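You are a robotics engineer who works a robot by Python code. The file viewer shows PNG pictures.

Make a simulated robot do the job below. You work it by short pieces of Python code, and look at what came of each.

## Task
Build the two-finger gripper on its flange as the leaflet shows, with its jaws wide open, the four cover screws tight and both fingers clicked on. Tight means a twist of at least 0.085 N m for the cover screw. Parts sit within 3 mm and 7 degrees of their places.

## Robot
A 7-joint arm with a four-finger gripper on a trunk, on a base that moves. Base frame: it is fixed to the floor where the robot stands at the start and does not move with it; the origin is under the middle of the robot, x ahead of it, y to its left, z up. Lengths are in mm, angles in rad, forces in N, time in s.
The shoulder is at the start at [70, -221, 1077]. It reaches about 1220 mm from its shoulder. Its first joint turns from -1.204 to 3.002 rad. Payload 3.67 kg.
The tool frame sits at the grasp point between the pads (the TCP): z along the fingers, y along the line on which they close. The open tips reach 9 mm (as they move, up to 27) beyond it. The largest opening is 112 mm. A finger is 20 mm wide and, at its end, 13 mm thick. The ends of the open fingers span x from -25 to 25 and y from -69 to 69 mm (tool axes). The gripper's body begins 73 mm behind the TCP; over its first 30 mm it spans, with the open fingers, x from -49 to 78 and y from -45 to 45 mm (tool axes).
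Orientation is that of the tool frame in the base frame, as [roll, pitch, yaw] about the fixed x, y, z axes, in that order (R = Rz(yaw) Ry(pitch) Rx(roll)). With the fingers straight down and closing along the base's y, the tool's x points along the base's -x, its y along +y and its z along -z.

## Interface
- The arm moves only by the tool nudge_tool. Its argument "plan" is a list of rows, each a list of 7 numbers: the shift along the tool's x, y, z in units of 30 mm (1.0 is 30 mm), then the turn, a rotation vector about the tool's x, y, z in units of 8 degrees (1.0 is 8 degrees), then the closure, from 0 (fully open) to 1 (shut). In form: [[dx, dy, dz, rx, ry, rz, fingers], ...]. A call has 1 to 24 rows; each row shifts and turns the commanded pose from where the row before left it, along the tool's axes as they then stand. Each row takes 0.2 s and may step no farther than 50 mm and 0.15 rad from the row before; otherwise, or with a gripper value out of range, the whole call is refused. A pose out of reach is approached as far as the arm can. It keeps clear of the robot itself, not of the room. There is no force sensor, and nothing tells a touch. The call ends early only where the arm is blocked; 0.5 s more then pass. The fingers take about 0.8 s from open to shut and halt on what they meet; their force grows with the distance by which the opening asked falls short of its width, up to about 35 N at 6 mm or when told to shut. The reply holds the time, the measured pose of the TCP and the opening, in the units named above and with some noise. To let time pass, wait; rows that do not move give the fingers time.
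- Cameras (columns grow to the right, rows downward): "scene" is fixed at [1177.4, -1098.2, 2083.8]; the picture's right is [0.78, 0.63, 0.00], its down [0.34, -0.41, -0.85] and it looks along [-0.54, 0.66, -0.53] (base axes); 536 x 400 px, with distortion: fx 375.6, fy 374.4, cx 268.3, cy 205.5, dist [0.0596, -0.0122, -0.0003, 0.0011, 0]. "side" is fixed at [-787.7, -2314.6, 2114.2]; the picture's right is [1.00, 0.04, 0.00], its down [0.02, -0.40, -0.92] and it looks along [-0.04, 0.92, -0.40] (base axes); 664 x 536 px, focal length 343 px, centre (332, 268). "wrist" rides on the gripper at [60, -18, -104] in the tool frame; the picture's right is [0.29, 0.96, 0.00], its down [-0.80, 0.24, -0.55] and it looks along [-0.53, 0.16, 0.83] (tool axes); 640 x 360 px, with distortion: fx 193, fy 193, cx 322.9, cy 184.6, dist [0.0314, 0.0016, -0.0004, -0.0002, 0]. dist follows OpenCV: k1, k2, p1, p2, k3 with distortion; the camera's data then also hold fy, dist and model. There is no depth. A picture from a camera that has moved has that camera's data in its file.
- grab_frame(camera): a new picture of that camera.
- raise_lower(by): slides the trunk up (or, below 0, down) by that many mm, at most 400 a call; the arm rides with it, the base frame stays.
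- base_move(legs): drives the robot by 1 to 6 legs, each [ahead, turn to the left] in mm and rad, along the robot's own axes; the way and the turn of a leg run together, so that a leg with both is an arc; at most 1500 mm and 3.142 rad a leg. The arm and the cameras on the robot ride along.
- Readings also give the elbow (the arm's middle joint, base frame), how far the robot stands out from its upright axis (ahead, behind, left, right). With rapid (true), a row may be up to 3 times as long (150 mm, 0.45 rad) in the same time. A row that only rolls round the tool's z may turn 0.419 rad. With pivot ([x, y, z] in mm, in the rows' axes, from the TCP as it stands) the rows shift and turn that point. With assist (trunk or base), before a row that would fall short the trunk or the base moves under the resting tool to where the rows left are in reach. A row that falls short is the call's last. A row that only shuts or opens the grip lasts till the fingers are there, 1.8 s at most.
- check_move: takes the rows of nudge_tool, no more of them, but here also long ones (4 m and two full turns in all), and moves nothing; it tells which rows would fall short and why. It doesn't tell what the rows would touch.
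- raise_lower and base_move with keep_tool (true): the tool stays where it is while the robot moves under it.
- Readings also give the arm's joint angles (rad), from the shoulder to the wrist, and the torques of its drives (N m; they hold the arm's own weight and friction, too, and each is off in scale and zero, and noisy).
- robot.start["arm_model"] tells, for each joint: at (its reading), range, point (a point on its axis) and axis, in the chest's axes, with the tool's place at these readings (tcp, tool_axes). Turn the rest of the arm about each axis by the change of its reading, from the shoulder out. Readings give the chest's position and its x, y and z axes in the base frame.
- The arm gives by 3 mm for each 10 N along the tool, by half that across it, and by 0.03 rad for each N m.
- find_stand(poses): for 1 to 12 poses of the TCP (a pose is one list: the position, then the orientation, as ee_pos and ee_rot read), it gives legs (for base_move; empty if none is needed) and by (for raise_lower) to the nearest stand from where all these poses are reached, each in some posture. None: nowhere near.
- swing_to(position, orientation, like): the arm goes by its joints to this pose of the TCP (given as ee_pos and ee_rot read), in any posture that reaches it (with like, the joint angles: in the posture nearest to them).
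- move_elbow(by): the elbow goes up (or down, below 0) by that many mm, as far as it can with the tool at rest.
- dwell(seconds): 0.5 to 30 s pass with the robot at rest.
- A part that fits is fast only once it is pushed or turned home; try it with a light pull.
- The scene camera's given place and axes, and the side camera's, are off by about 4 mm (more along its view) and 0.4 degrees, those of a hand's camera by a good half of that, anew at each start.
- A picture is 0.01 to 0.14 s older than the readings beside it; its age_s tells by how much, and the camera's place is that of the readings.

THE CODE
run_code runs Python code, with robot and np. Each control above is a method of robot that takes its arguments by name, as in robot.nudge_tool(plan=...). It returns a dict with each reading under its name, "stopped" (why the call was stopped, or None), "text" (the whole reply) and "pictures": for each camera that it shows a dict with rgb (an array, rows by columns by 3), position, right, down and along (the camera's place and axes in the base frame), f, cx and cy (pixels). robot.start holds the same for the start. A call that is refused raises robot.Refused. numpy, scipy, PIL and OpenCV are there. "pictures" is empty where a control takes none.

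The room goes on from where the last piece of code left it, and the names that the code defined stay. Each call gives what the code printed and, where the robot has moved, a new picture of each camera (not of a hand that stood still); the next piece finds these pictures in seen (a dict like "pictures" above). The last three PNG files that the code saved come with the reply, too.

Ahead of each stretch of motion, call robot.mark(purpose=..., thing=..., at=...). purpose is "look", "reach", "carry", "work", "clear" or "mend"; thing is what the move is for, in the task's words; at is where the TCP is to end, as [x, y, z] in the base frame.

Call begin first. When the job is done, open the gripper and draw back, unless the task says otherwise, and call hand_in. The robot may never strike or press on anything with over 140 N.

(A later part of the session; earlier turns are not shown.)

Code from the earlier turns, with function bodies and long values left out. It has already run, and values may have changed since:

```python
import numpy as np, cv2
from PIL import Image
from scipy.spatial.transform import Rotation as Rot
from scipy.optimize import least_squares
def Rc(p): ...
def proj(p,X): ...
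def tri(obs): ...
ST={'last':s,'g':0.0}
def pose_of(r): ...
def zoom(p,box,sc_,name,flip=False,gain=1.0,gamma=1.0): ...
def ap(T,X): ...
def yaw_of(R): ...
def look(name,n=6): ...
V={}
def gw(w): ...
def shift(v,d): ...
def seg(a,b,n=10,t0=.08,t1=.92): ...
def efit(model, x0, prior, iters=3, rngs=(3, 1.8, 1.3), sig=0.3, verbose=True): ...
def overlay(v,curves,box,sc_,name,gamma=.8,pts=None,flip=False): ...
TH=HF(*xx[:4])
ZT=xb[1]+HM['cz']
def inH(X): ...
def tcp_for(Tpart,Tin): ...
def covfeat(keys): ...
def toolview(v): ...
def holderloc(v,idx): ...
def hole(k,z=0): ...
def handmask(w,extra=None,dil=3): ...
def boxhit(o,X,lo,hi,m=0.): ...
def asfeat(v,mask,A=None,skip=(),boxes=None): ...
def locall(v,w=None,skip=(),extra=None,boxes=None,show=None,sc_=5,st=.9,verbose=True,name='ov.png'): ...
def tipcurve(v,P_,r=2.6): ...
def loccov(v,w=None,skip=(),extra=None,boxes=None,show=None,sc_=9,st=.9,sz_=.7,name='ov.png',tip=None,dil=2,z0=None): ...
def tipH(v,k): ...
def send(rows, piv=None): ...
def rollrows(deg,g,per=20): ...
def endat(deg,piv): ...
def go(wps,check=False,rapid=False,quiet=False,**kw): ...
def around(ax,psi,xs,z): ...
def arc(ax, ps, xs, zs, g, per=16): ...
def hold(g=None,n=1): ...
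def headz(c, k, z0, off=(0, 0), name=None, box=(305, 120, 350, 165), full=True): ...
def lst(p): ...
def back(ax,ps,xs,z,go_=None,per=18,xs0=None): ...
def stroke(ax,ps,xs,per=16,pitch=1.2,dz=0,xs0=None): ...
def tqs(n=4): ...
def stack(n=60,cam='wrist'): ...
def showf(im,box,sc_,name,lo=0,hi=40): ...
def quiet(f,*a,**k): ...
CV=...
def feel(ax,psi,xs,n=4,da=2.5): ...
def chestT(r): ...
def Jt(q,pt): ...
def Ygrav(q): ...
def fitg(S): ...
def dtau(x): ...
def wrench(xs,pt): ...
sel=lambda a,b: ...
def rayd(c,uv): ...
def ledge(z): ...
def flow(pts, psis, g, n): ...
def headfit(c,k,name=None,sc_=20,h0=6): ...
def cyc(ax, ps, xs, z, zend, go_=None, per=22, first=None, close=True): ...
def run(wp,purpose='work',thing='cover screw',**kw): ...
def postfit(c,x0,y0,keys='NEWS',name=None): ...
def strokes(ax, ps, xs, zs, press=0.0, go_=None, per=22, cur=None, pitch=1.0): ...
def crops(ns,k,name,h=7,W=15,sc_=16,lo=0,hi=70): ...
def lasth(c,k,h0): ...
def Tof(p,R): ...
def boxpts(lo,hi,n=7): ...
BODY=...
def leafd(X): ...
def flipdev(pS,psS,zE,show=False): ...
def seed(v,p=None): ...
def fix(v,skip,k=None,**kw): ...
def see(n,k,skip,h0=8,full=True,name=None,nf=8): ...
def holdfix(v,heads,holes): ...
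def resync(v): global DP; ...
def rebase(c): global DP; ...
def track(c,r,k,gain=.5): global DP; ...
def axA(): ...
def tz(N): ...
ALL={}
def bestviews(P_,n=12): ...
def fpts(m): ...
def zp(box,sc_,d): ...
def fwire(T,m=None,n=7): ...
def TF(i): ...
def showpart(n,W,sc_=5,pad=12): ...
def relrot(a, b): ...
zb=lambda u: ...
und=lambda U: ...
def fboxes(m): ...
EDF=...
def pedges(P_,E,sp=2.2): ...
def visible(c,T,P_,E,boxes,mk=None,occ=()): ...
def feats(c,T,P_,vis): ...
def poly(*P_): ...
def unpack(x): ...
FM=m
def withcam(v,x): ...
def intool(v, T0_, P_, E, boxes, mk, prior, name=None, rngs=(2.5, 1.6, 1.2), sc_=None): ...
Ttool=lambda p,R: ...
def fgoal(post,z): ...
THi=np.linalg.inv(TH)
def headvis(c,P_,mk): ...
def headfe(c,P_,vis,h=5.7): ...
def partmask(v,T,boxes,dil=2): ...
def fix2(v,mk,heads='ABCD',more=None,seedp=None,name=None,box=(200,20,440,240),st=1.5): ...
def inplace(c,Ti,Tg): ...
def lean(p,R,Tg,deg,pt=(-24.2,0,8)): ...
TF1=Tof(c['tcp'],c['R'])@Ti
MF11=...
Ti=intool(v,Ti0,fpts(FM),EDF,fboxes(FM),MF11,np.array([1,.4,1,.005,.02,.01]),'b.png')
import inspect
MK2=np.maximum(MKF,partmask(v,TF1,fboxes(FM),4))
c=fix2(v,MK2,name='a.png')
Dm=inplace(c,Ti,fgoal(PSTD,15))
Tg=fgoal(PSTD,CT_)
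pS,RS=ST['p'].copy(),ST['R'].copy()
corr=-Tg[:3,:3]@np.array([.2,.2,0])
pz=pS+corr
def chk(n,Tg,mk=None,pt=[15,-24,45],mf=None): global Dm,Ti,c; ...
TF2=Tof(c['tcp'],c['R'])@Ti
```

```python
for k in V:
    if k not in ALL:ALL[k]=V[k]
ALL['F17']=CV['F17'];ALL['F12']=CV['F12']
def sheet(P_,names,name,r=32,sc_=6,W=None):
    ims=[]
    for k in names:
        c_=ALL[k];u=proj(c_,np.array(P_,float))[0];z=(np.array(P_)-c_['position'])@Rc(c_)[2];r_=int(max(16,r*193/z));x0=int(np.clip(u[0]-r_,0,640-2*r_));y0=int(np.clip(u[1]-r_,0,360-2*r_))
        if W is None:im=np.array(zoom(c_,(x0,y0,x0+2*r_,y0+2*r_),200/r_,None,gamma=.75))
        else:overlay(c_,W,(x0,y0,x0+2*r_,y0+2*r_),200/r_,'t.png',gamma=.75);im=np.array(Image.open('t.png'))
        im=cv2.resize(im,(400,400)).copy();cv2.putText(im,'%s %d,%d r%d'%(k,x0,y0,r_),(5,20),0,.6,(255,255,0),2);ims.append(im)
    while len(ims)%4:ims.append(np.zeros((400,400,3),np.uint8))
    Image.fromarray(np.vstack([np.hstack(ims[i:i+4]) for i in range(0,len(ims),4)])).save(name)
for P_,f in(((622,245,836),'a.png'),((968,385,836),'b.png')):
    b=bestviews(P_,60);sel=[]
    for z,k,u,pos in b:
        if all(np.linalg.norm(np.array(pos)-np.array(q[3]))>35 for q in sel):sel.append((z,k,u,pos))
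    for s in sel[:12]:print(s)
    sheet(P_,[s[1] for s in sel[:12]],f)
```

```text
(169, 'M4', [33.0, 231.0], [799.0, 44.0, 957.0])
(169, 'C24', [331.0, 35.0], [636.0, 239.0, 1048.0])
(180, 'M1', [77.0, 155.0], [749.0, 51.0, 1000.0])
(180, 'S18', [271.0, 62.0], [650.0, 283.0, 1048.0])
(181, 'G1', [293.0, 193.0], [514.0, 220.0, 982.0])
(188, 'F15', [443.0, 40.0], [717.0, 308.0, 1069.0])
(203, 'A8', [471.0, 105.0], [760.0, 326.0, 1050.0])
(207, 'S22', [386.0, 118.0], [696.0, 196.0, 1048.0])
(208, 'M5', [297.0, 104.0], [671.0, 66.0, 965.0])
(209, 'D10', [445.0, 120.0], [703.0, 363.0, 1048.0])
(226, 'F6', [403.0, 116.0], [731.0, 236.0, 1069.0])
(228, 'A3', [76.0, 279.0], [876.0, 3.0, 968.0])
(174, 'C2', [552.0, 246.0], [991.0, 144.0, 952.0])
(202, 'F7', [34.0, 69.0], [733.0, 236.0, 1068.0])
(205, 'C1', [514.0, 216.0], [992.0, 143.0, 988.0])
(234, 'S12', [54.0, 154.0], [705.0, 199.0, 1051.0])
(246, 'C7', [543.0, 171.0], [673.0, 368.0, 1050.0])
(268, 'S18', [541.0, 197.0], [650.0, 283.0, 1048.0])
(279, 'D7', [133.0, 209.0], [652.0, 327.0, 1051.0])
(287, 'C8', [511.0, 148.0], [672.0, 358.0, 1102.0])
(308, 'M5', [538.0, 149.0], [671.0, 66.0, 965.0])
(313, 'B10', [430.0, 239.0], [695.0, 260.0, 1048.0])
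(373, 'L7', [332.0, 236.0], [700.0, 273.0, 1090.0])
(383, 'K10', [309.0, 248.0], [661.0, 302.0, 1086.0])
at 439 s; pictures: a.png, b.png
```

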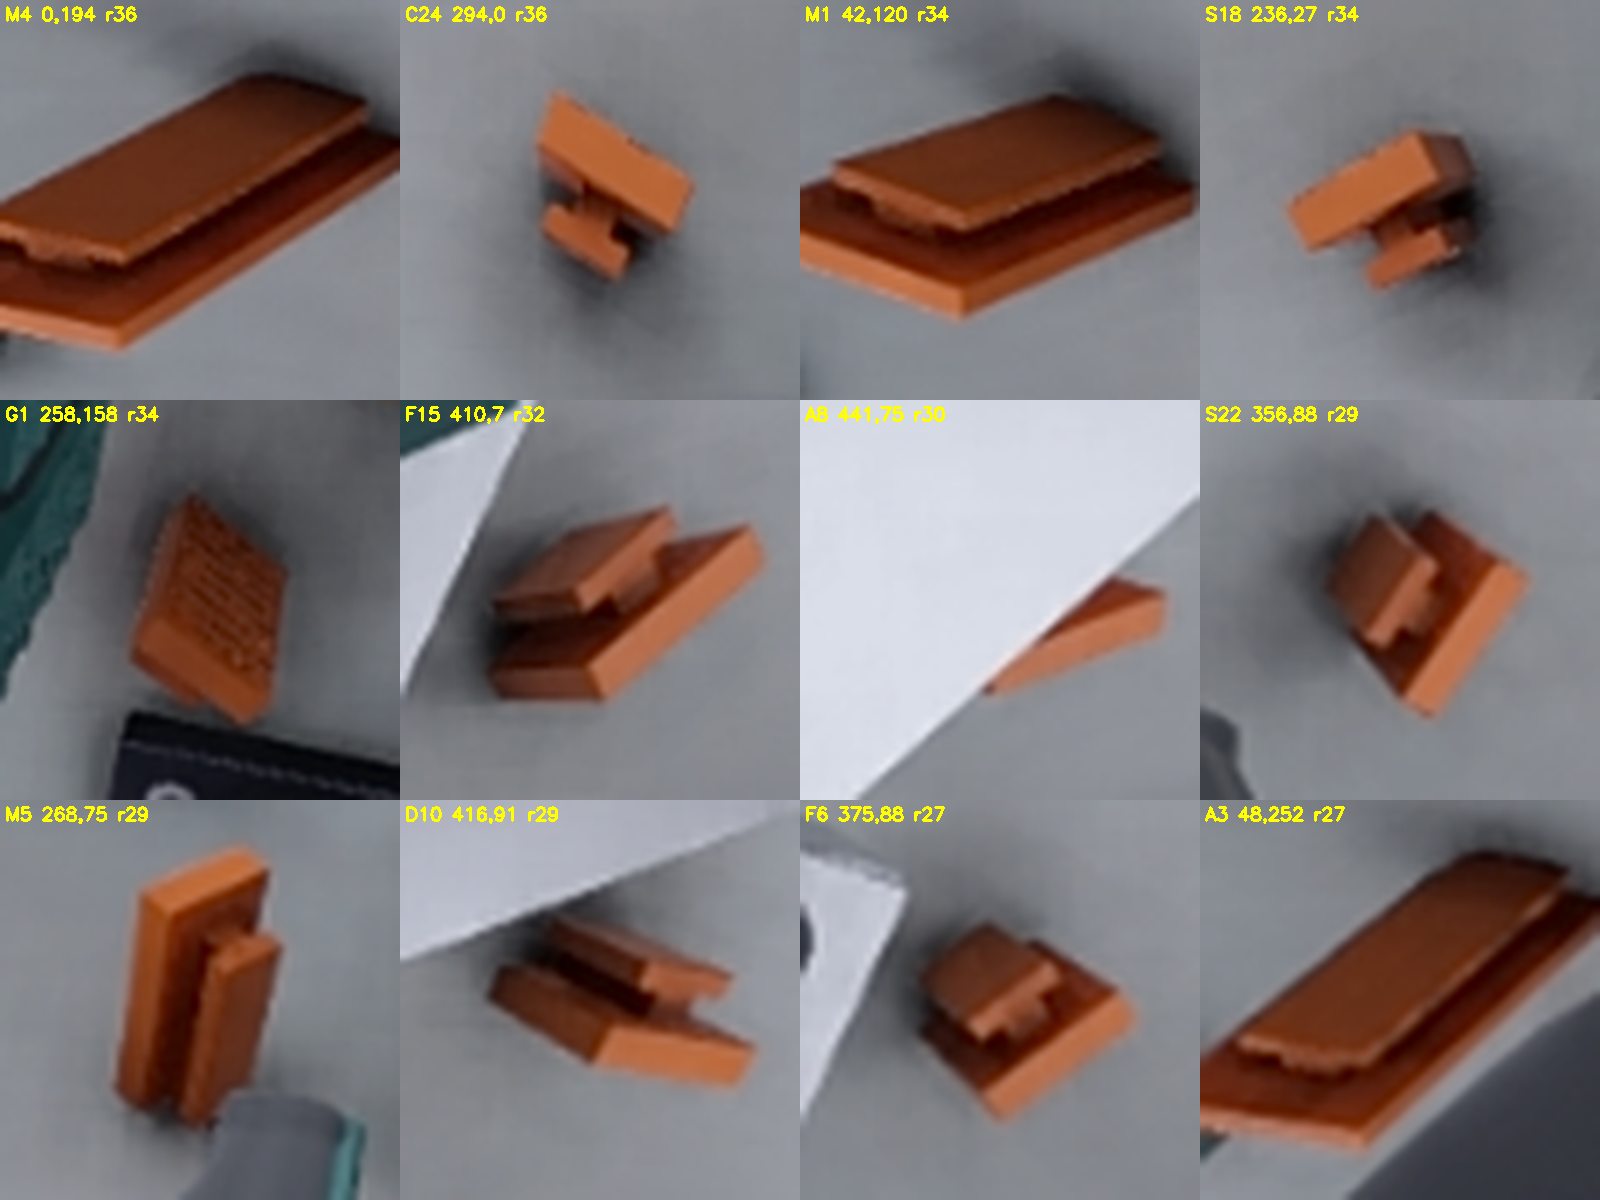

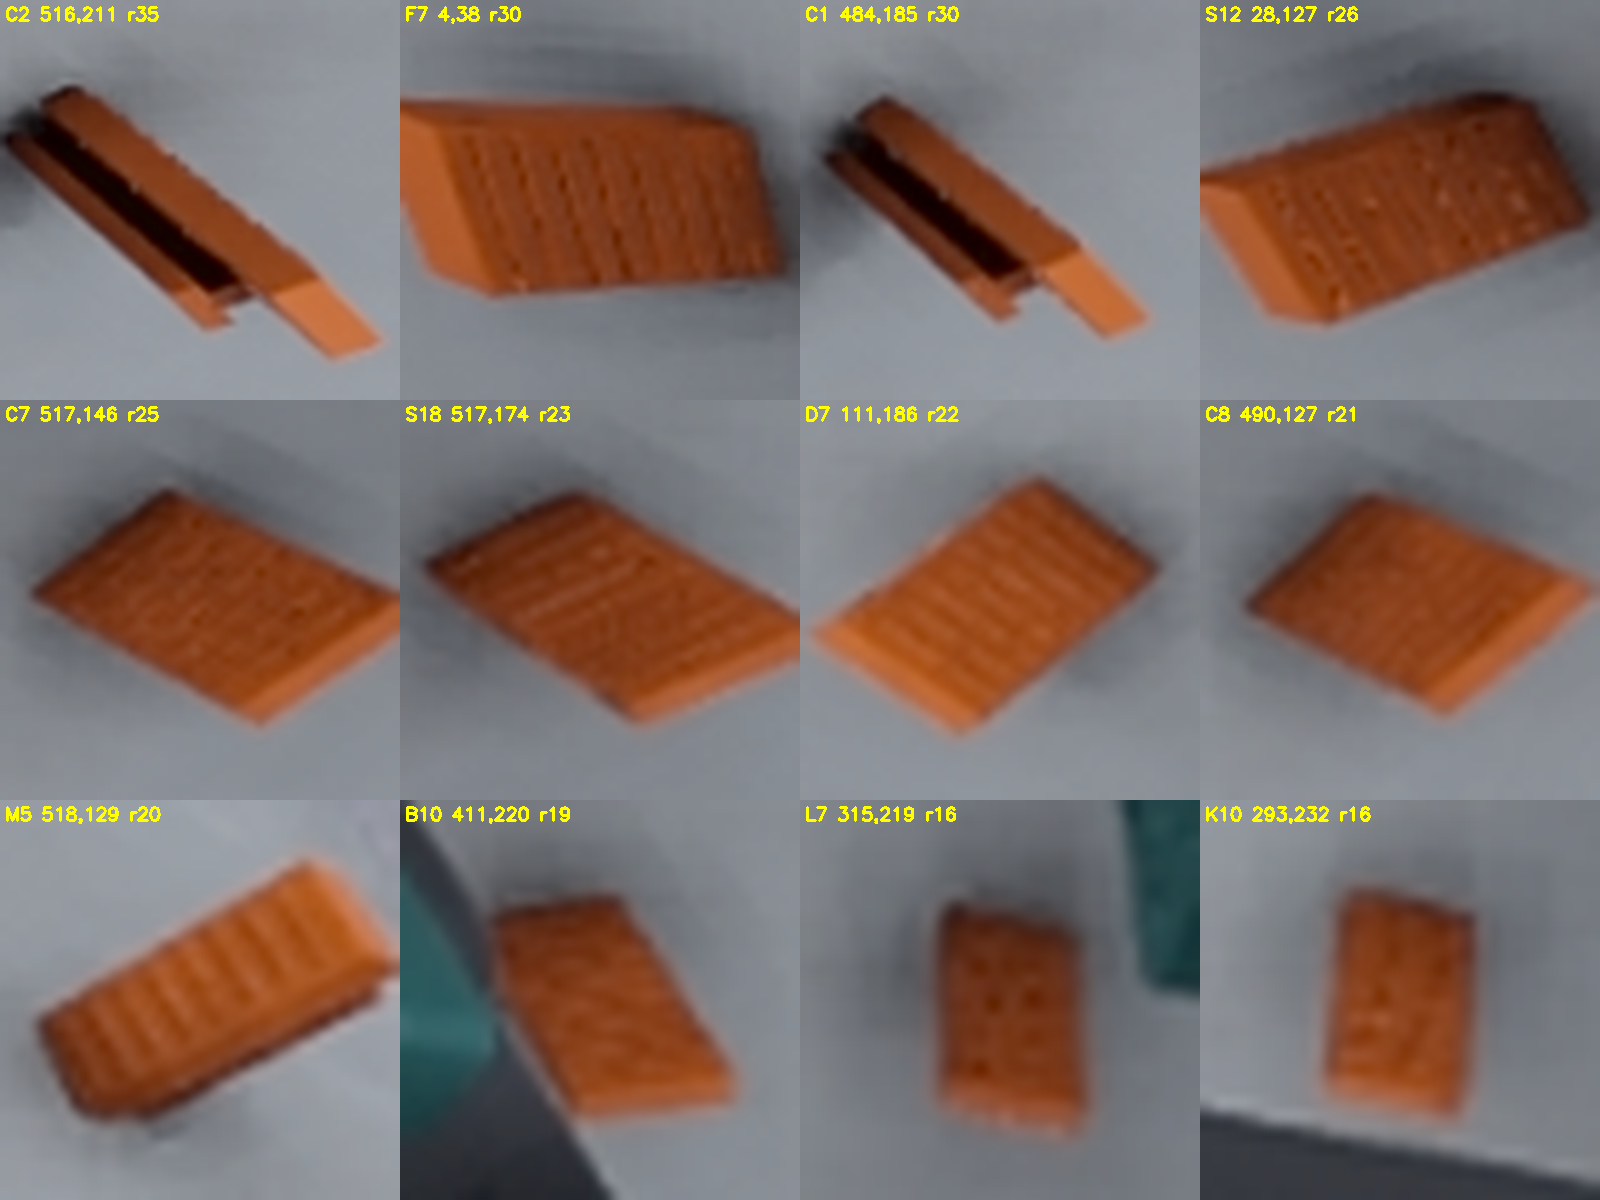

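```python
PN=['pa','pt','PH','ps','d1','d2','ph','RH']
PM=dict(pa=10.75,pt=6.5,PH=36,ps=2.8,d1=3.7,d2=7.1,ph=6.3,RH=27)
def ppts(m):
    pa,pt,PH,ps,d1,d2,ph,RH=[m[k] for k in PN];P_={}
    for n,sx in(('l',-1),('r',1)):
        for L,z in(('T',PH),('B',0)):P_[L+'f'+n]=(sx*pa,-pt,z);P_[L+'b'+n]=(sx*pa,0,z)
        for L,z in(('H',RH),('G',0)):P_[L+'f'+n]=(sx*ph,d1,z);P_[L+'b'+n]=(sx*ph,d2,z)
        P_['Sf'+n]=(sx*ps,0,RH);P_['Sb'+n]=(sx*ps,d1,RH)
    return {k:np.array(v,float) for k,v in P_.items()}
def pboxes(m):
    pa,pt,PH,ps,d1,d2,ph,RH=[m[k] for k in PN]
    return [((-pa,-pt,0),(pa,0,PH)),((-ps,-.5,0),(ps,d1+.5,RH)),((-ph,d1,0),(ph,d2,RH))]
EDP=['Tfl Tfr','Tfr Tbr','Tbr Tbl','Tbl Tfl','Tfl Bfl','Tfr Bfr','Tbr Bbr','Tbl Bbl','Bfl Bfr','Bfl Bbl','Bfr Bbr','Hbl Hbr','Hbl Hfl','Hbr Hfr','Hbl Gbl','Hbr Gbr','Hfl Gfl','Hfr Gfr','Gbl Gbr','Sfl Sbl','Sfr Sbr','Hfl Sbl','Hfr Sbr']
pk={'C24':((294,0),200/36,dict(Tbr=(137,145),Tbl=(272,235),Tfr=(157,90),Tfl=(295,183))),
    'S18':((236,27),200/34,dict(Tbr=(108,250),Tbl=(242,178),Tfr=(85,208),Tfl=(217,130),Hbr=(175,290))),
    'M5':((268,75),200/29,dict(Tbr=(160,120),Tbl=(270,70),Tfr=(138,97),Tfl=(247,46),Hbr=(222,168),Hbl=(282,142))),
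    'F6':((375,88),200/27,dict(Tbr=(182,297),Tbl=(318,188),Tfr=(203,322),Tfl=(338,217)))}
for k in CV:ALL[k]=CV[k]
def Tz(x,y,z,yaw):return Tof(np.array([x,y,z],float),Rot.from_euler('z',yaw,degrees=True).as_matrix())
pk['F6']=((375,88),200/27,dict(Tbl=(182,297),Tbr=(318,188),Tfl=(203,322),Tfr=(338,217)))
def f(x):
    m=dict(PM,PH=x[3],RH=x[4]);P_=ppts(m);T=Tz(x[0],x[1],ZT,x[2]);r=[]
    for k,(b,s,d) in pk.items():
        for n,u in zp(b,s,d).items():r+=list(proj(ALL[k],ap(T,P_[n]))[0]-u)
    return np.array(r)
best=min((least_squares(f,[622,245,y,36,27],loss='soft_l1') for y in range(0,360,45)),key=lambda s:s.cost);print(best.x,best.fun.round(1))
```

```text
[622.55 244.26 250.16  34.39  29.54] [-0.1 -0.2  0.1 -0.3  0.  -0.8  0.1 -0.6  1.2  0.4  0.3  0.7  0.5 -1.   0.3 -0.2  0.3 -0.3  2.3 -0.2  0.6  0.7  0.4 -0.7 -0.9  0.6  1.   0.2  0.3 -0.1  0.5
 -1.3  0.7 -0.3  0.6 -0.3  0.8  0.5]
at 439 s; pictures: none, as the robot has not moved
```

```python
PM.update(PH=best.x[3],RH=best.x[4]);PP1=best.x[:3].copy()
# pad 2, rough
pk2={'C2':((516,211),200/35,dict(Tfr=(316,278),Tbr=(270,293),Tfl=(382,340),Tbl=(336,360))),
     'C1':((484,185),200/30,dict(Tfr=(280,246),Tbr=(238,264),Tfl=(350,320),Tbl=(308,340))),
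     'D7':((111,186),200/22,dict(Bfl=(238,78),Bfr=(360,168)))}
def f(x,sw):
    P_=ppts(PM);T=Tz(x[0],x[1],ZT,x[2]);r=[]
    for k,(b,s,d) in pk2.items():
        for n,u in zp(b,s,d).items():
            if sw[k]:n=n[:2]+{'l':'r','r':'l'}[n[2]]
            r+=list(proj(ALL[k],ap(T,P_[n]))[0]-u)
    return np.array(r)
b2=min((least_squares(f,[968,385,-87],args=(dict(C2=a,C1=a,D7=b),),loss='soft_l1') for a in(0,1) for b in(0,1)),key=lambda s:s.cost);print(b2.x,b2.fun.round(1));PP2=b2.x.copy()
def pwire(T,m=None):
    P_=ppts(m or PM);return [ap(T,seg(P_[e.split()[0]],P_[e.split()[1]],8,0,1)[0]) for e in EDP]
N1=['M4','C24','M1','S18','G1','F17','S22','M5','D10','F6','A3','F12'];N2=['C2','F7','C1','S12','C7','S18','D7','M5']
sheet((622,245,838),N1,'a.png',r=36,W=pwire(Tz(PP1[0],PP1[1],ZT,PP1[2])))
sheet((970,385,838),N2,'b.png',r=42,W=pwire(Tz(PP2[0],PP2[1],ZT,PP2[2])))
```

```text
[973.11 382.54 -87.98] [ 1.8 -0.9 -0.8  0.3  1.3 -0.5 -1.1 -0.5  1.2  0.5 -0.4  1.7  0.9 -0.2 -0.5  0.4 -2.6  0.7 -2.2  1.2]
at 439 s; pictures: a.png, t.png, b.png
```

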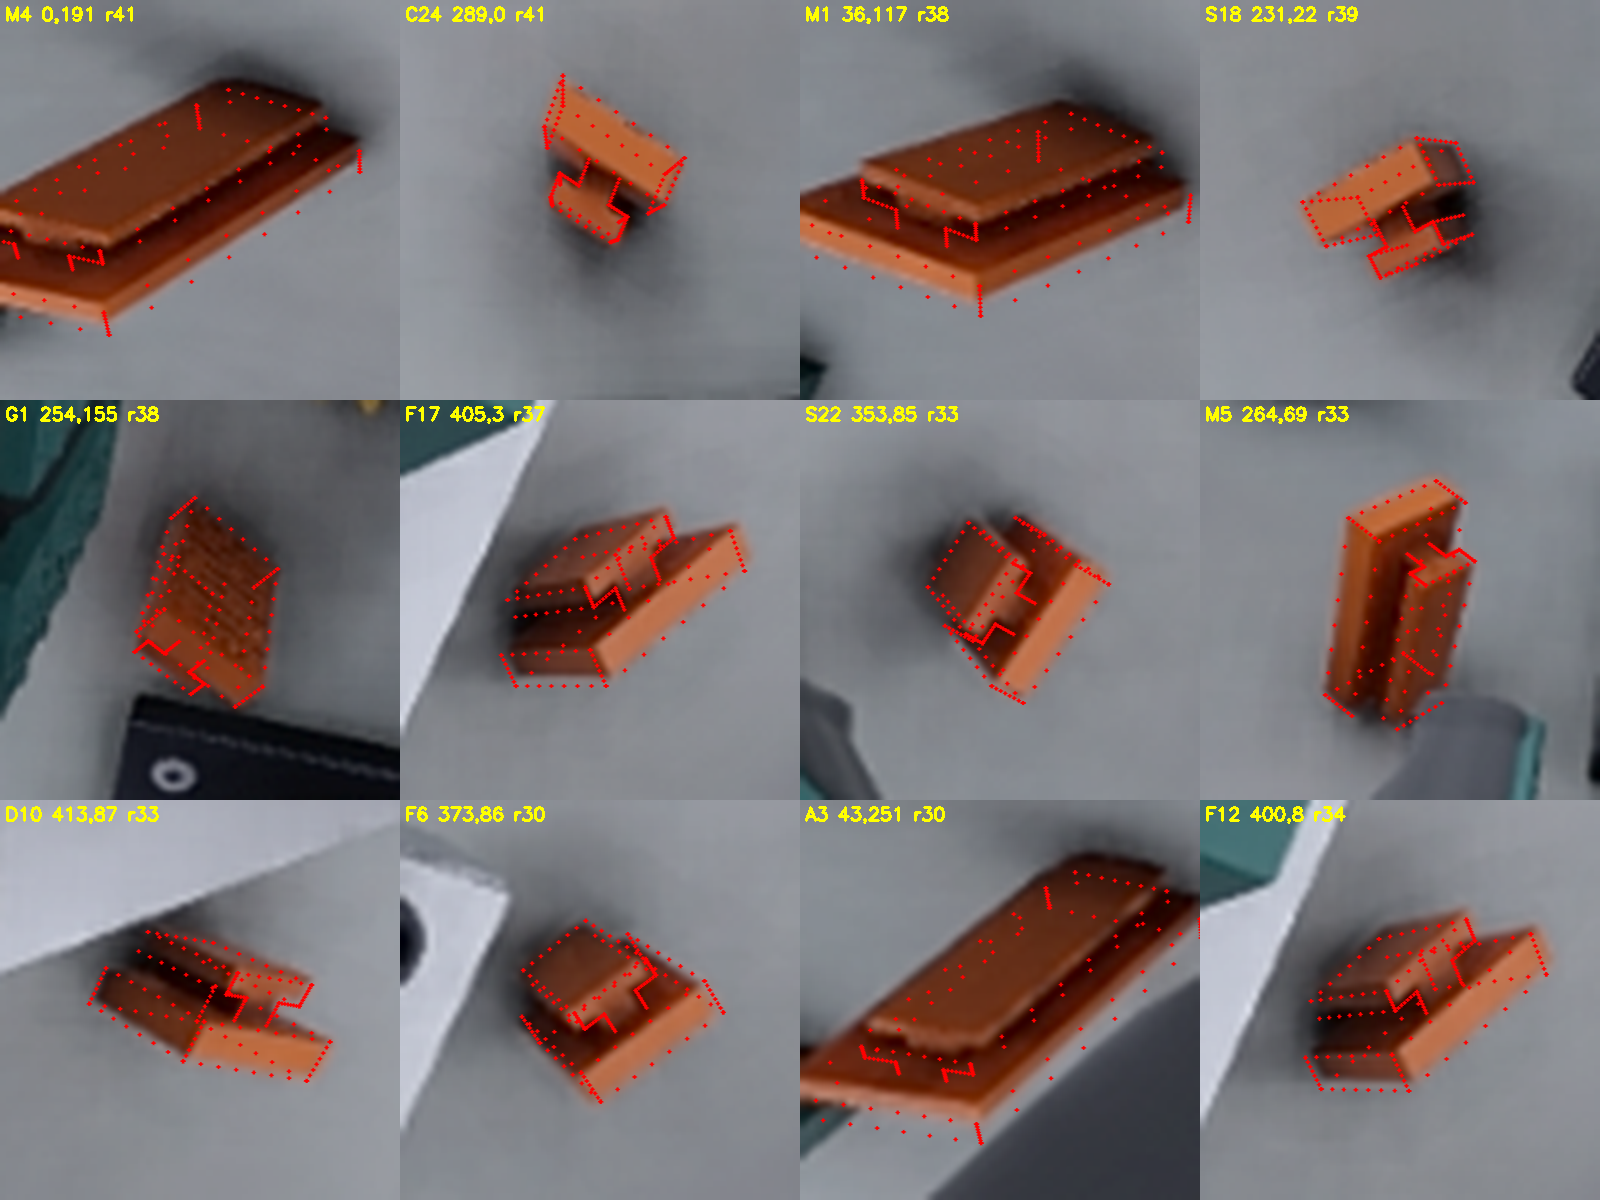

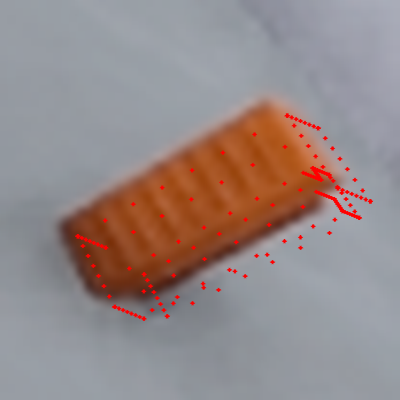

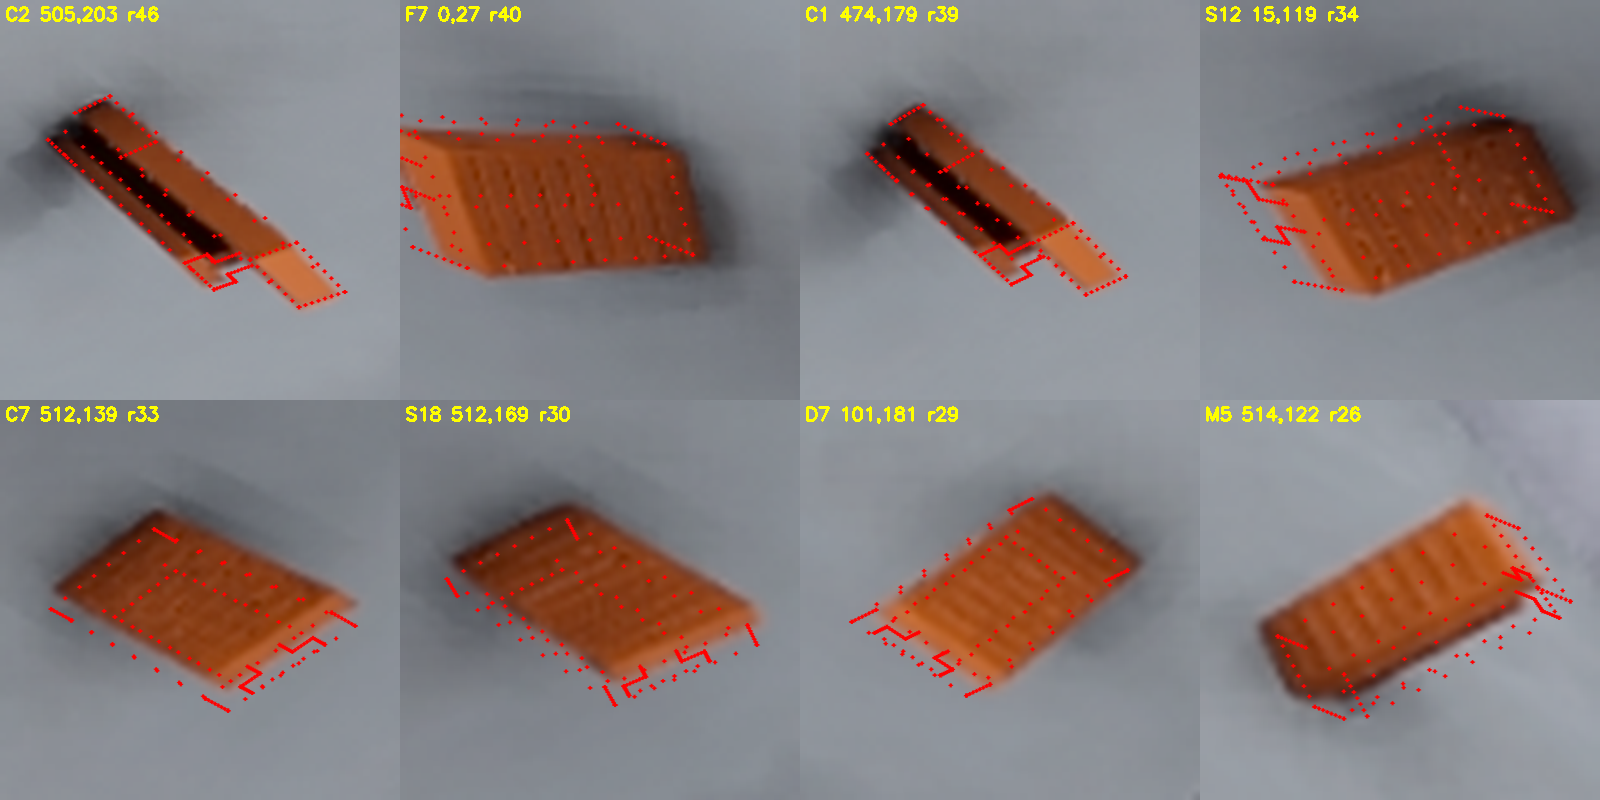

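```python
def omask(v):
    im=v['rgb'].astype(float);return ((im[...,0]-im[...,2])>.35*im[...,0])&(im[...,0]>1.35*im[...,1])&(im[...,0]>25)
def silshift(v,T,m,R_=10):
    # image shift that lays the model's outline on the orange blob
    S=4;mk=np.zeros((360*S,640*S),np.uint8)
    for lo,hi in pboxes(m):
        u=(proj(v,ap(T,boxpts(lo,hi,2)))+.5)*S-.5;cv2.fillPoly(mk,[cv2.convexHull(np.round(u).astype(np.int32))],1)
    mk=cv2.resize(mk.astype(np.float32),(640,360),interpolation=cv2.INTER_AREA);o=omask(v).astype(np.float32)
    sc=[(np.roll(mk,(dy,dx),(0,1))*o).sum() for dy in range(-R_,R_+1) for dx in range(-R_,R_+1)];k=int(np.argmax(sc));dy,dx=k//(2*R_+1)-R_,k%(2*R_+1)-R_
    z=(T[:3,3]+[0,0,17]-v['position'])@Rc(v)[2];return -(Rc(v)[0]*dx+Rc(v)[1]*dy)*z/193
VS=[(k,0) for k in ['M4','C24','M1','S18','G1','F17','S22','D10','F6','F12']]+[(k,1) for k in ['C2','F7','C1','S12','S18','D7']]
def Tp(x,i):return Tz(x[8+3*i],x[9+3*i],ZT,x[10+3*i])
x0=np.r_[[PM[k] for k in PN],PP1,PP2-[3,-2,0]]
x0=np.r_[x0,np.concatenate([silshift(ALL[k],Tp(x0,i),PM) for k,i in VS])]
sv=np.concatenate([[.6 if k in CV else 2.]*3 for k,i in VS])
for it in range(2):
    m=dict(zip(PN,x0[:8]))
    vis=[visible(shift(ALL[k],x0[14+3*j:17+3*j]),Tp(x0,i),ppts(m),EDP,pboxes(m)) for j,(k,i) in enumerate(VS)]
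    def model(x):
        P_=ppts(dict(zip(PN,x[:8])));out=[]
        for j,(k,i) in enumerate(VS):out+=[e[:4]+('rb',) for e in feats(shift(ALL[k],x[14+3*j:17+3*j]),Tp(x,i),P_,vis[j])]
        return out
    x0,sd,M=efit(model,x0,lambda x:np.r_[x[14:]/sv,(x[:8]-[PM[k] for k in PN])/3],iters=2,rngs=(2,1.4),verbose=False,sig=.4)
    print(dict(zip(PN,x0[:8].round(2))),sd[:8].round(2),x0[8:14].round(2),sd[8:14].round(2))
print(x0[14:].reshape(-1,3).round(1))
```

```text
{'pa': np.float64(10.6), 'pt': np.float64(6.38), 'PH': np.float64(33.79), 'ps': np.float64(3.04), 'd1': np.float64(3.82), 'd2': np.float64(7.5), 'ph': np.float64(6.31), 'RH': np.float64(27.68)} [0.05 0.05 0.1  0.08 0.07 0.08 0.06 0.13] [622.5  243.55 250.26 969.47 383.62 -88.53] [0.26 0.26 0.25 0.52 0.39 0.38]
{'pa': np.float64(10.61), 'pt': np.float64(6.39), 'PH': np.float64(33.8), 'ps': np.float64(3.05), 'd1': np.float64(3.82), 'd2': np.float64(7.5), 'ph': np.float64(6.36), 'RH': np.float64(27.73)} [0.05 0.05 0.1  0.08 0.07 0.08 0.06 0.12] [622.5  243.52 250.36 969.46 383.6  -88.51] [0.25 0.25 0.24 0.52 0.39 0.38]
[[-2.8  0.2 -0.6]
 [-0.2 -0.8  0.2]
 [-2.4 -0.7 -0.6]
 [ 0.5 -0.1 -0. ]
 [-0.3 -1.   0.1]
 [ 0.2  0.5  0.1]
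 [ 0.1  0.1  0. ]
 [-0.1  0.3 -0.1]
 [-0.1 -1.5  0.1]
 [-0.   0.4 -0.1]
 [-4.  -0.1 -0.2]
 [-1.   0.6  0.1]
 [-3.4  0.3  1.1]
 [ 0.1  0.4  0.2]
 [ 0.5 -0.9  0.2]
 [ 0.2  0.4  0.3]]
at 439 s; pictures: none, as the robot has not moved
```

```python
PM=dict(zip(PN,[float(a) for a in x0[:8]]));TP1=Tp(x0,0);TP2=Tp(x0,1)
print(BODY.shape,BODY.min(0),BODY.max(0))
def pin(tau,xb,clr=.8):
    t=np.radians(tau);R=np.array([[0,np.cos(t),np.sin(t)],[1,0,0],[0,np.sin(t),-np.cos(t)]]);return Tof(np.array([xb,0,27.7])-R@[0,0,PM['RH']+clr],R)
def pgoal(TF,dz=0,gap=.25):return TF@Tof(np.array([0,-FM['b']-gap,FM['z0']+dz]),np.eye(3))
TI1=pin(6,21.5);TI2=pin(0,18.2);print(np.linalg.det(TI1[:3,:3]))
cam=np.array([60,-18,-104.]);CAMB=np.array([cam+a*np.array([.29,.96,0])+b*np.array([-.8,.24,-.55])-d*np.array([-.53,.16,.83]) for a in np.linspace(-22,22,7) for b in np.linspace(-22,22,7) for d in(0,12,25)])
BB=np.array([(x,y,z) for x in np.linspace(-49,49,9) for y in np.linspace(-45,45,7) for z in(-73,-90,-103,-130)])
FG=np.array([(x,y,z) for x in(-25,0,25) for y in(-36,0,36) for z in np.linspace(-70,28,8)])
def bdist(W,T,lo,hi):
    q=ap(np.linalg.inv(T),W);return np.linalg.norm(np.maximum(np.maximum(np.array(lo)-q,q-np.array(hi)),0),axis=1).min()
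def clear(p,R):
    o={}
    for n,B_ in(('cam',CAMB),('body',BB),('fing',FG)):
        W=ap(Tof(p,R),B_);o[n]=[round(float(a)) for a in(min(bdist(W,T,lo,hi) for T in(TF1,TF2) for lo,hi in fboxes(FM)),bdist(W,TH,(-40,-72,-97),(40,72,10)),np.min(leafd(W)))]
    return o
for n,T,Ti_ in(('pad1',TP1,TI1),('f1',pgoal(TF1),TI1),('pad2',TP2,TI2),('f2',pgoal(TF2),TI2)):
    p,R=tcp_for(T,Ti_);print(n,p.round(1),round(yaw_of(R),1),clear(p,R))
print(robot.start['arm_model'])
```

```text
(3889, 3) [ -51.79  -51.95 -180.  ] [80.   51.95 28.  ]
1.0
pad1 [599.6 251.7 874.2] 160.4 {'cam': [12, 46, 162], 'body': [41, 27, 153], 'fing': [57, 27, 144]}
f1 [ 699.6  307.8 1018.1] 101.7 {'cam': [129, 190, 151], 'body': [94, 158, 67], 'fing': [4, 60, 91]}
pad2 [951.3 383.1 876.6] -178.5 {'cam': [279, 270, 233], 'body': [171, 166, 151], 'fing': [196, 190, 202]}
f2 [ 697.   320.4 1020.5] -78.5 {'cam': [128, 185, 94], 'body': [101, 166, 65], 'fing': [1, 65, 81]}
{'at': [2.1218, -0.1604, 1.83085, 1.8497, 2.13506, 1.56137, -1.06151], 'range': [[-1.15192, 2.96706], [-0.40143, 2.56563], [-2.56563, 2.56563], [0.03491, 2.51327], [-2.86234, 2.86234], [-2.00713, 2.00713], [-3.00197, 3.00197]], 'point': [[69.8, -136.1, 0.1], [69.8, -221.5, 0.1], [201.0, -196.5, 80.7], [497.4, -103.5, 273.9], [449.5, 45.8, 292.0], [290.4, 330.8, 289.0], [290.4, 330.8, 234.0]], 'axis': [[0.0, -1.0, 0.0], [0.5236, 0.0, -0.8519], [0.841, 0.1597, 0.5169], [-0.4711, -0.2537, 0.8448], [-0.4873, 0.8732, -0.0095], [-0.8732, -0.4874, -0.0002], [0.0002, 0.0001, -1.0]], 'slides': [False, False, False, False, False, False, False], 'tcp': [290.5, 330.8, 67.5], 'tool_axes': [[-1.0, 0.0002, -0.0002], [0.0002, 1.0, 0.0001], [0.0002, 0.0001, -1.0]]}
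at 439 s; pictures: none, as the robot has not moved
```

```python
def chain(poses):
    rows=[];p,R=ST['p'],ST['R']
    for p1,R1 in poses:
        rows.append([*(R.T@(p1-p)/30),*(Rot.from_matrix(R.T@R1).as_rotvec()/np.radians(8)),.5]);p,R=p1,R1
    return [[float(a) for a in r] for r in rows]
up=lambda pr,h:(pr[0]+[0,0,h],pr[1])
G1=tcp_for(TP1,TI1);E1=tcp_for(pgoal(TF1),TI1);G2=tcp_for(TP2,TI2);E2=tcp_for(pgoal(TF2),TI2)
route=[up((ST['p'],ST['R']),60),up(G1,120),G1,up(G1,150),up(E1,32),E1,up(E1,20),up(G2,60),G2,up(G2,120),up(E2,32),E2]
print(robot.check_move(plan=chain(route))['text'])
```

```text
every row is in reach
at 439 s; pictures: scene, wrist, side
```

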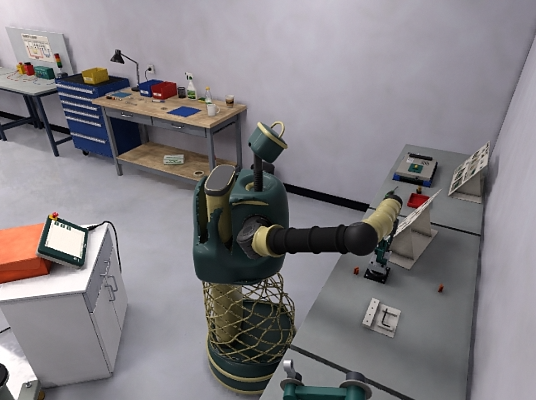

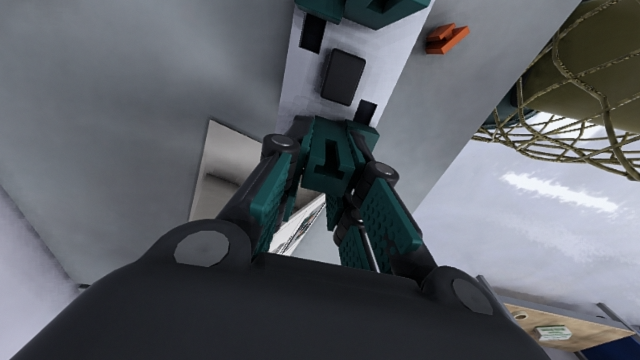

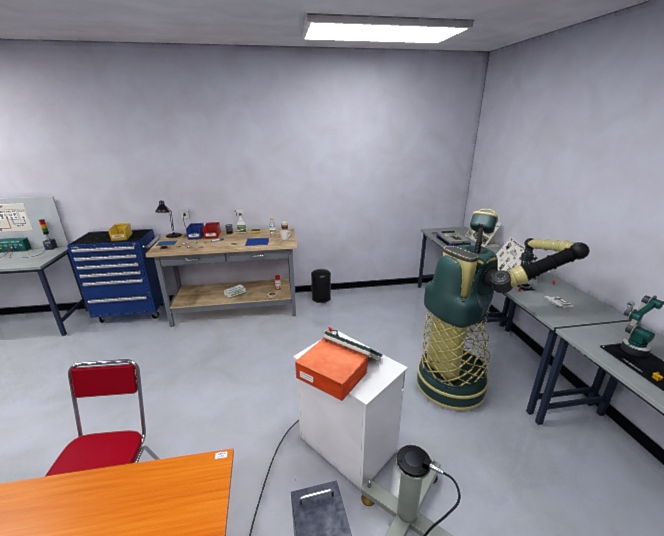

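```python
from scipy.interpolate import PchipInterpolator as PI_
def flow2(p0,pts,R0,R1,g,n,tr=(0,1),via=None):
    pts=np.array([p0]+list(pts),float);s=np.r_[0,np.cumsum(np.linalg.norm(np.diff(pts,axis=0),axis=1)**.7)];s/=s[-1];F=PI_(s,pts)
    rv=Rot.from_matrix(R1@R0.T).as_rotvec();out=[]
    for t in np.arange(1,n+1)/n:
        a=np.clip((t-tr[0])/(tr[1]-tr[0]),0,1);out.append((F(t),Rot.from_rotvec(rv*a).as_matrix()@R0,g))
    return out
def pathclear(p0,R0,wp,k=3):
    o=[];p,R=p0,R0
    for w in wp:
        rv=Rot.from_matrix(w[1]@R.T).as_rotvec()
        cs=[clear(p+(w[0]-p)*t,Rot.from_rotvec(rv*t).as_matrix()@R) for t in np.arange(1,k+1)/k]
        print(w[0].round(0),round(np.linalg.norm(w[0]-p)),round(np.linalg.norm(rv),2),{n:np.min([c_[n] for c_ in cs],0).tolist() for n in cs[0]});p,R=w[0],w[1]
ST['p']=ST['p']+[-.6,1.8,0]
p0=ST['p']+[0,0,-2.8];R0=ST['R'];pu=p0+[0,0,58]
ex=G1[1][:,0]*[1,1,0]
wp=flow2(pu,[pu+[-30,-12,10],G1[0]-ex*16+[0,0,125],G1[0]-ex*7+[0,0,35],G1[0]+[0,0,2.5]],R0,G1[1],gw(37),11,tr=(.05,.75))
pathclear(pu,R0,wp)
```

```text
[ 671.  355. 1035.] 20 0.06 {'cam': [130, 195, 122], 'body': [111, 175, 53], 'fing': [11, 74, 42]}
[ 653.  345. 1037.] 21 0.13 {'cam': [137, 201, 134], 'body': [117, 181, 77], 'fing': [17, 80, 53]}
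[ 631.  322. 1033.] 32 0.13 {'cam': [135, 200, 149], 'body': [115, 177, 103], 'fing': [16, 77, 74]}
[ 609.  293. 1024.] 38 0.13 {'cam': [128, 192, 172], 'body': [110, 170, 133], 'fing': [30, 70, 104]}
[ 591.  268. 1012.] 33 0.13 {'cam': [121, 181, 193], 'body': [105, 161, 164], 'fing': [47, 65, 136]}
[585. 257. 998.] 18 0.13 {'cam': [110, 168, 203], 'body': [97, 149, 185], 'fing': [62, 59, 158]}
[586. 256. 976.] 22 0.13 {'cam': [89, 147, 190], 'body': [79, 128, 182], 'fing': [64, 45, 162]}
[589. 255. 946.] 30 0.13 {'cam': [62, 117, 174], 'body': [60, 98, 169], 'fing': [59, 37, 157]}
[592. 254. 917.] 29 0.03 {'cam': [38, 88, 166], 'body': [48, 69, 161], 'fing': [58, 34, 150]}
[595. 253. 895.] 22 0.0 {'cam': [25, 66, 163], 'body': [45, 48, 157], 'fing': [58, 31, 146]}
[600. 252. 877.] 19 0.0 {'cam': [13, 48, 162], 'body': [41, 29, 153], 'fing': [57, 27, 144]}
at 439 s; pictures: none, as the robot has not moved
```

```python
robot.mark(purpose='clear',thing='finger',at=lst(pu))
r=go([(p0,R0,None),(p0,R0,gw(37)),(p0+[0,0,20],R0,None),(pu,R0,None)])
robot.mark(purpose='reach',thing='pad',at=lst(G1[0]))
r=go(wp,astep=.145,step=45)
v=look('Q1')
zoom(v,(200,40,440,240),5,'a.png',gamma=.75)
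```

```text
4 rows; err [-0.17  2.28  2.1 ] rot err [0.02 0.05 0.32]
t 440.4 pos [ 688.9  363.  1029.4] rot [3.14, -0.002, -1.367] w 36.8 stop None q [2.155, 0.524, 1.206, 1.88, -1.103, -1.389, -0.009] tq [60.82, -5.5, 10.08, -14.62, -0.02, -0.28, 0.05]
11 rows; err [0.86 0.82 0.83] rot err [-0.07  0.25 -0.08]
t 443.0 pos [600.5 252.5 877.5] rot [3.139, -0.101, -0.344] w 36.8 stop None q [2.004, 0.632, 1.161, 2.295, -1.461, -1.321, -0.668] tq [54.44, -5.44, 8.6, -6.67, -0.2, -0.37, 0.1]
Q1 cam-tcp [601.19 254.52 877.24] yaw 160.28 tilt [ 5.59 -1.97] | -read [ 0.69  2.02 -0.26] | -cmd [1.55 2.84 0.57]
at 443 s; pictures: scene, wrist, side, a.png
```

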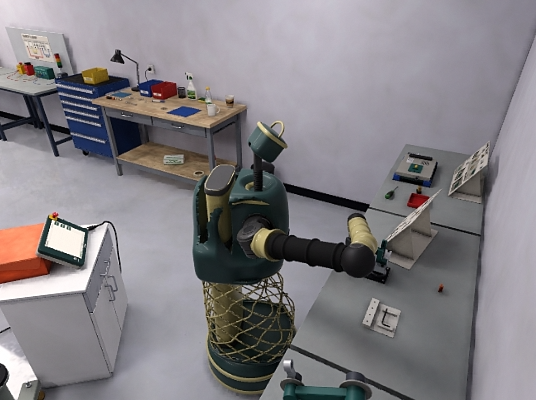

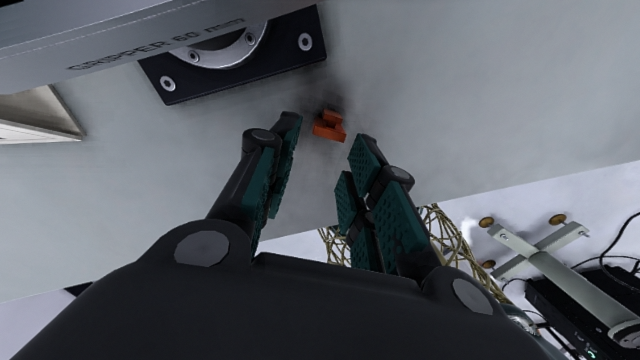

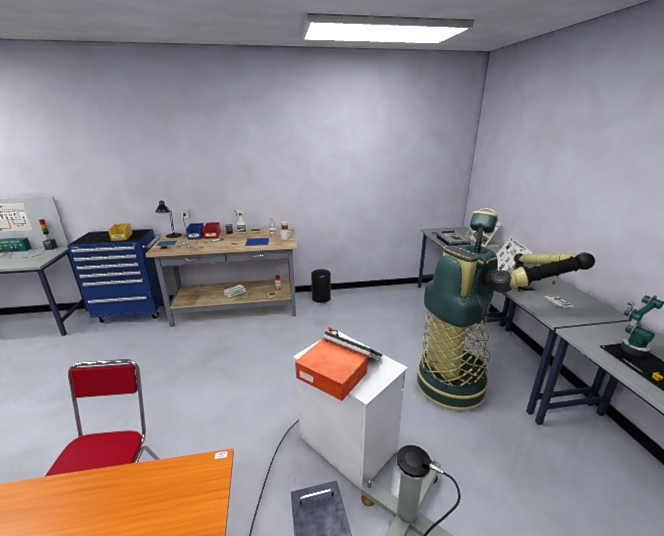

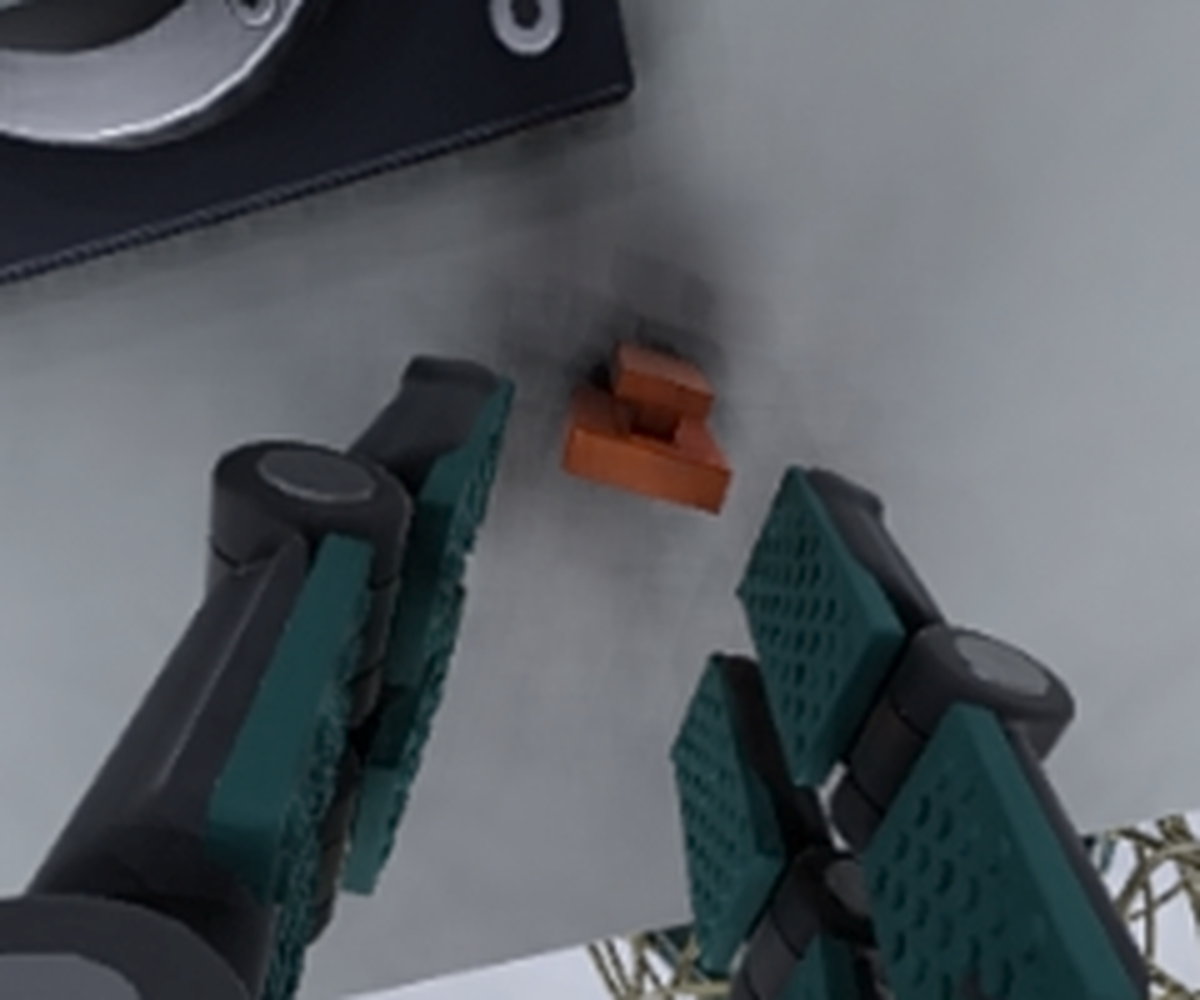

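```python
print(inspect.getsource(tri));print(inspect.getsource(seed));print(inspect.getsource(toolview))
def ray(v,u):
    from scipy.optimize import fsolve
    return None
def onz(v,u,z):
    s=least_squares(lambda x:proj(v,np.r_[x,z])[0]-u,v['position'][:2]+Rc(v)[2][:2]*150);return np.r_[s.x,z]
W1=onz(v,np.array([305.5,42.]),ZT+10);W2=onz(v,np.array([167.5,83.]),ZT+10);print(W1,W2)
for W_,f in((W1,'a.png'),(W2,'b.png')):
    b=bestviews(W_,200);sel=[]
    for z,k,u,pos in b:
        if boxhit(inH(np.array(pos)),inH(W_[None]),(-39,-72,-70),(39,72,4),1)[0]:continue
        if all(np.linalg.norm(np.array(pos)-np.array(q[3]))>25 for q in sel):sel.append((z,k,u,pos))
    for s in sel[:8]:print(s,s[1] in CV)
    sheet(W_,[s[1] for s in sel[:8]],f,r=14,W=[W_[None]])
```

```text
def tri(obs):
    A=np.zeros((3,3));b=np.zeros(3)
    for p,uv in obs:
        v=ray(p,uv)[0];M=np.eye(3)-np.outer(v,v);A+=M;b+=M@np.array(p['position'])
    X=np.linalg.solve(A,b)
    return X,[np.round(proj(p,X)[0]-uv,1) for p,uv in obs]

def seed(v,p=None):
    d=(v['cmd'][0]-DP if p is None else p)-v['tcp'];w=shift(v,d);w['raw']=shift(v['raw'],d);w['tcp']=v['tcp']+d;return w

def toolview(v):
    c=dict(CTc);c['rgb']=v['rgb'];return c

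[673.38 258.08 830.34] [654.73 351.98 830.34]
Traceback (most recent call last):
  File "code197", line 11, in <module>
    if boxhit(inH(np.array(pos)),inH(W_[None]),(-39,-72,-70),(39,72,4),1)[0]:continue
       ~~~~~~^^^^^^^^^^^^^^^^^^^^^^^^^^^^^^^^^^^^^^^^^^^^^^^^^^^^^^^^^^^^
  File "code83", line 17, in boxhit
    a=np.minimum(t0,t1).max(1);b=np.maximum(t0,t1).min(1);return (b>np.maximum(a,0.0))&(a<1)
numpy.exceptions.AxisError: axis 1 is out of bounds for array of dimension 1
at 443 s; pictures: none, as the robot has not moved
```

```python
import linecache,re
hits=[]
for k,e in linecache.cache.items():
    if k.startswith('code') and len(e)>2:
        L=e[2]
        for i,l in enumerate(L):
            if l.startswith('def ray('):
                j=i+1
                while j<len(L) and L[j].startswith(' '):j+=1
                hits.append((int(k[4:]),''.join(L[i:j])))
for h in sorted(hits):print(h[0],h[1])
```

```text
2 def ray(p,uv):
    K,d=Kd(p)
    n=cv2.undistortPointsIter(np.array(uv,float).reshape(-1,1,2),K,d,None,None,(3,50,1e-9)).reshape(-1,2)
    v=np.c_[n,np.ones(len(n))]@Rc(p)
    return v/np.linalg.norm(v,axis=1,keepdims=True)

197 def ray(v,u):
    from scipy.optimize import fsolve
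    return None

at 443 s; pictures: none, as the robot has not moved
```

```python
exec(sorted(hits)[0][1])
for W_,f in((W1,'a.png'),(W2,'b.png')):
    b=bestviews(W_,200);sel=[]
    for z,k,u,pos in b:
        if boxhit(inH(np.array(pos)),inH(W_)[None],(-39,-72,-30),(39,72,4),1)[0]:continue
        if all(np.linalg.norm(np.array(pos)-np.array(q[3]))>25 for q in sel):sel.append((z,k,u,pos))
    for s in sel[:8]:print(s,s[1] in CV)
    sheet(W_,[s[1] for s in sel[:8]],f,r=14,W=[W_[None]])
```

```text
(145, 'S1', [570.0, 85.0], [738.0, 92.0, 990.0]) False
(155, 'M1', [30.0, 86.0], [749.0, 51.0, 1000.0]) False
(182, 'G6', [285.0, 71.0], [646.0, 283.0, 1041.0]) False
(190, 'K1', [565.0, 167.0], [641.0, 15.0, 997.0]) False
(192, 'K9', [246.0, 67.0], [629.0, 319.0, 1054.0]) False
(202, 'C24', [336.0, 100.0], [635.0, 239.0, 1047.0]) True
(204, 'A3', [38.0, 244.0], [876.0, 3.0, 968.0]) False
(210, 'G8', [288.0, 68.0], [646.0, 284.0, 1074.0]) False
(197, 'G7', [378.0, 103.0], [646.0, 283.0, 1041.0]) False
(198, 'C24', [431.0, 91.0], [635.0, 239.0, 1047.0]) True
(208, 'K9', [338.0, 99.0], [629.0, 319.0, 1054.0]) False
(225, 'G8', [370.0, 96.0], [646.0, 284.0, 1074.0]) False
(277, 'M5', [345.0, 79.0], [671.0, 66.0, 965.0]) False
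at 443 s; pictures: a.png, t.png, b.png
```

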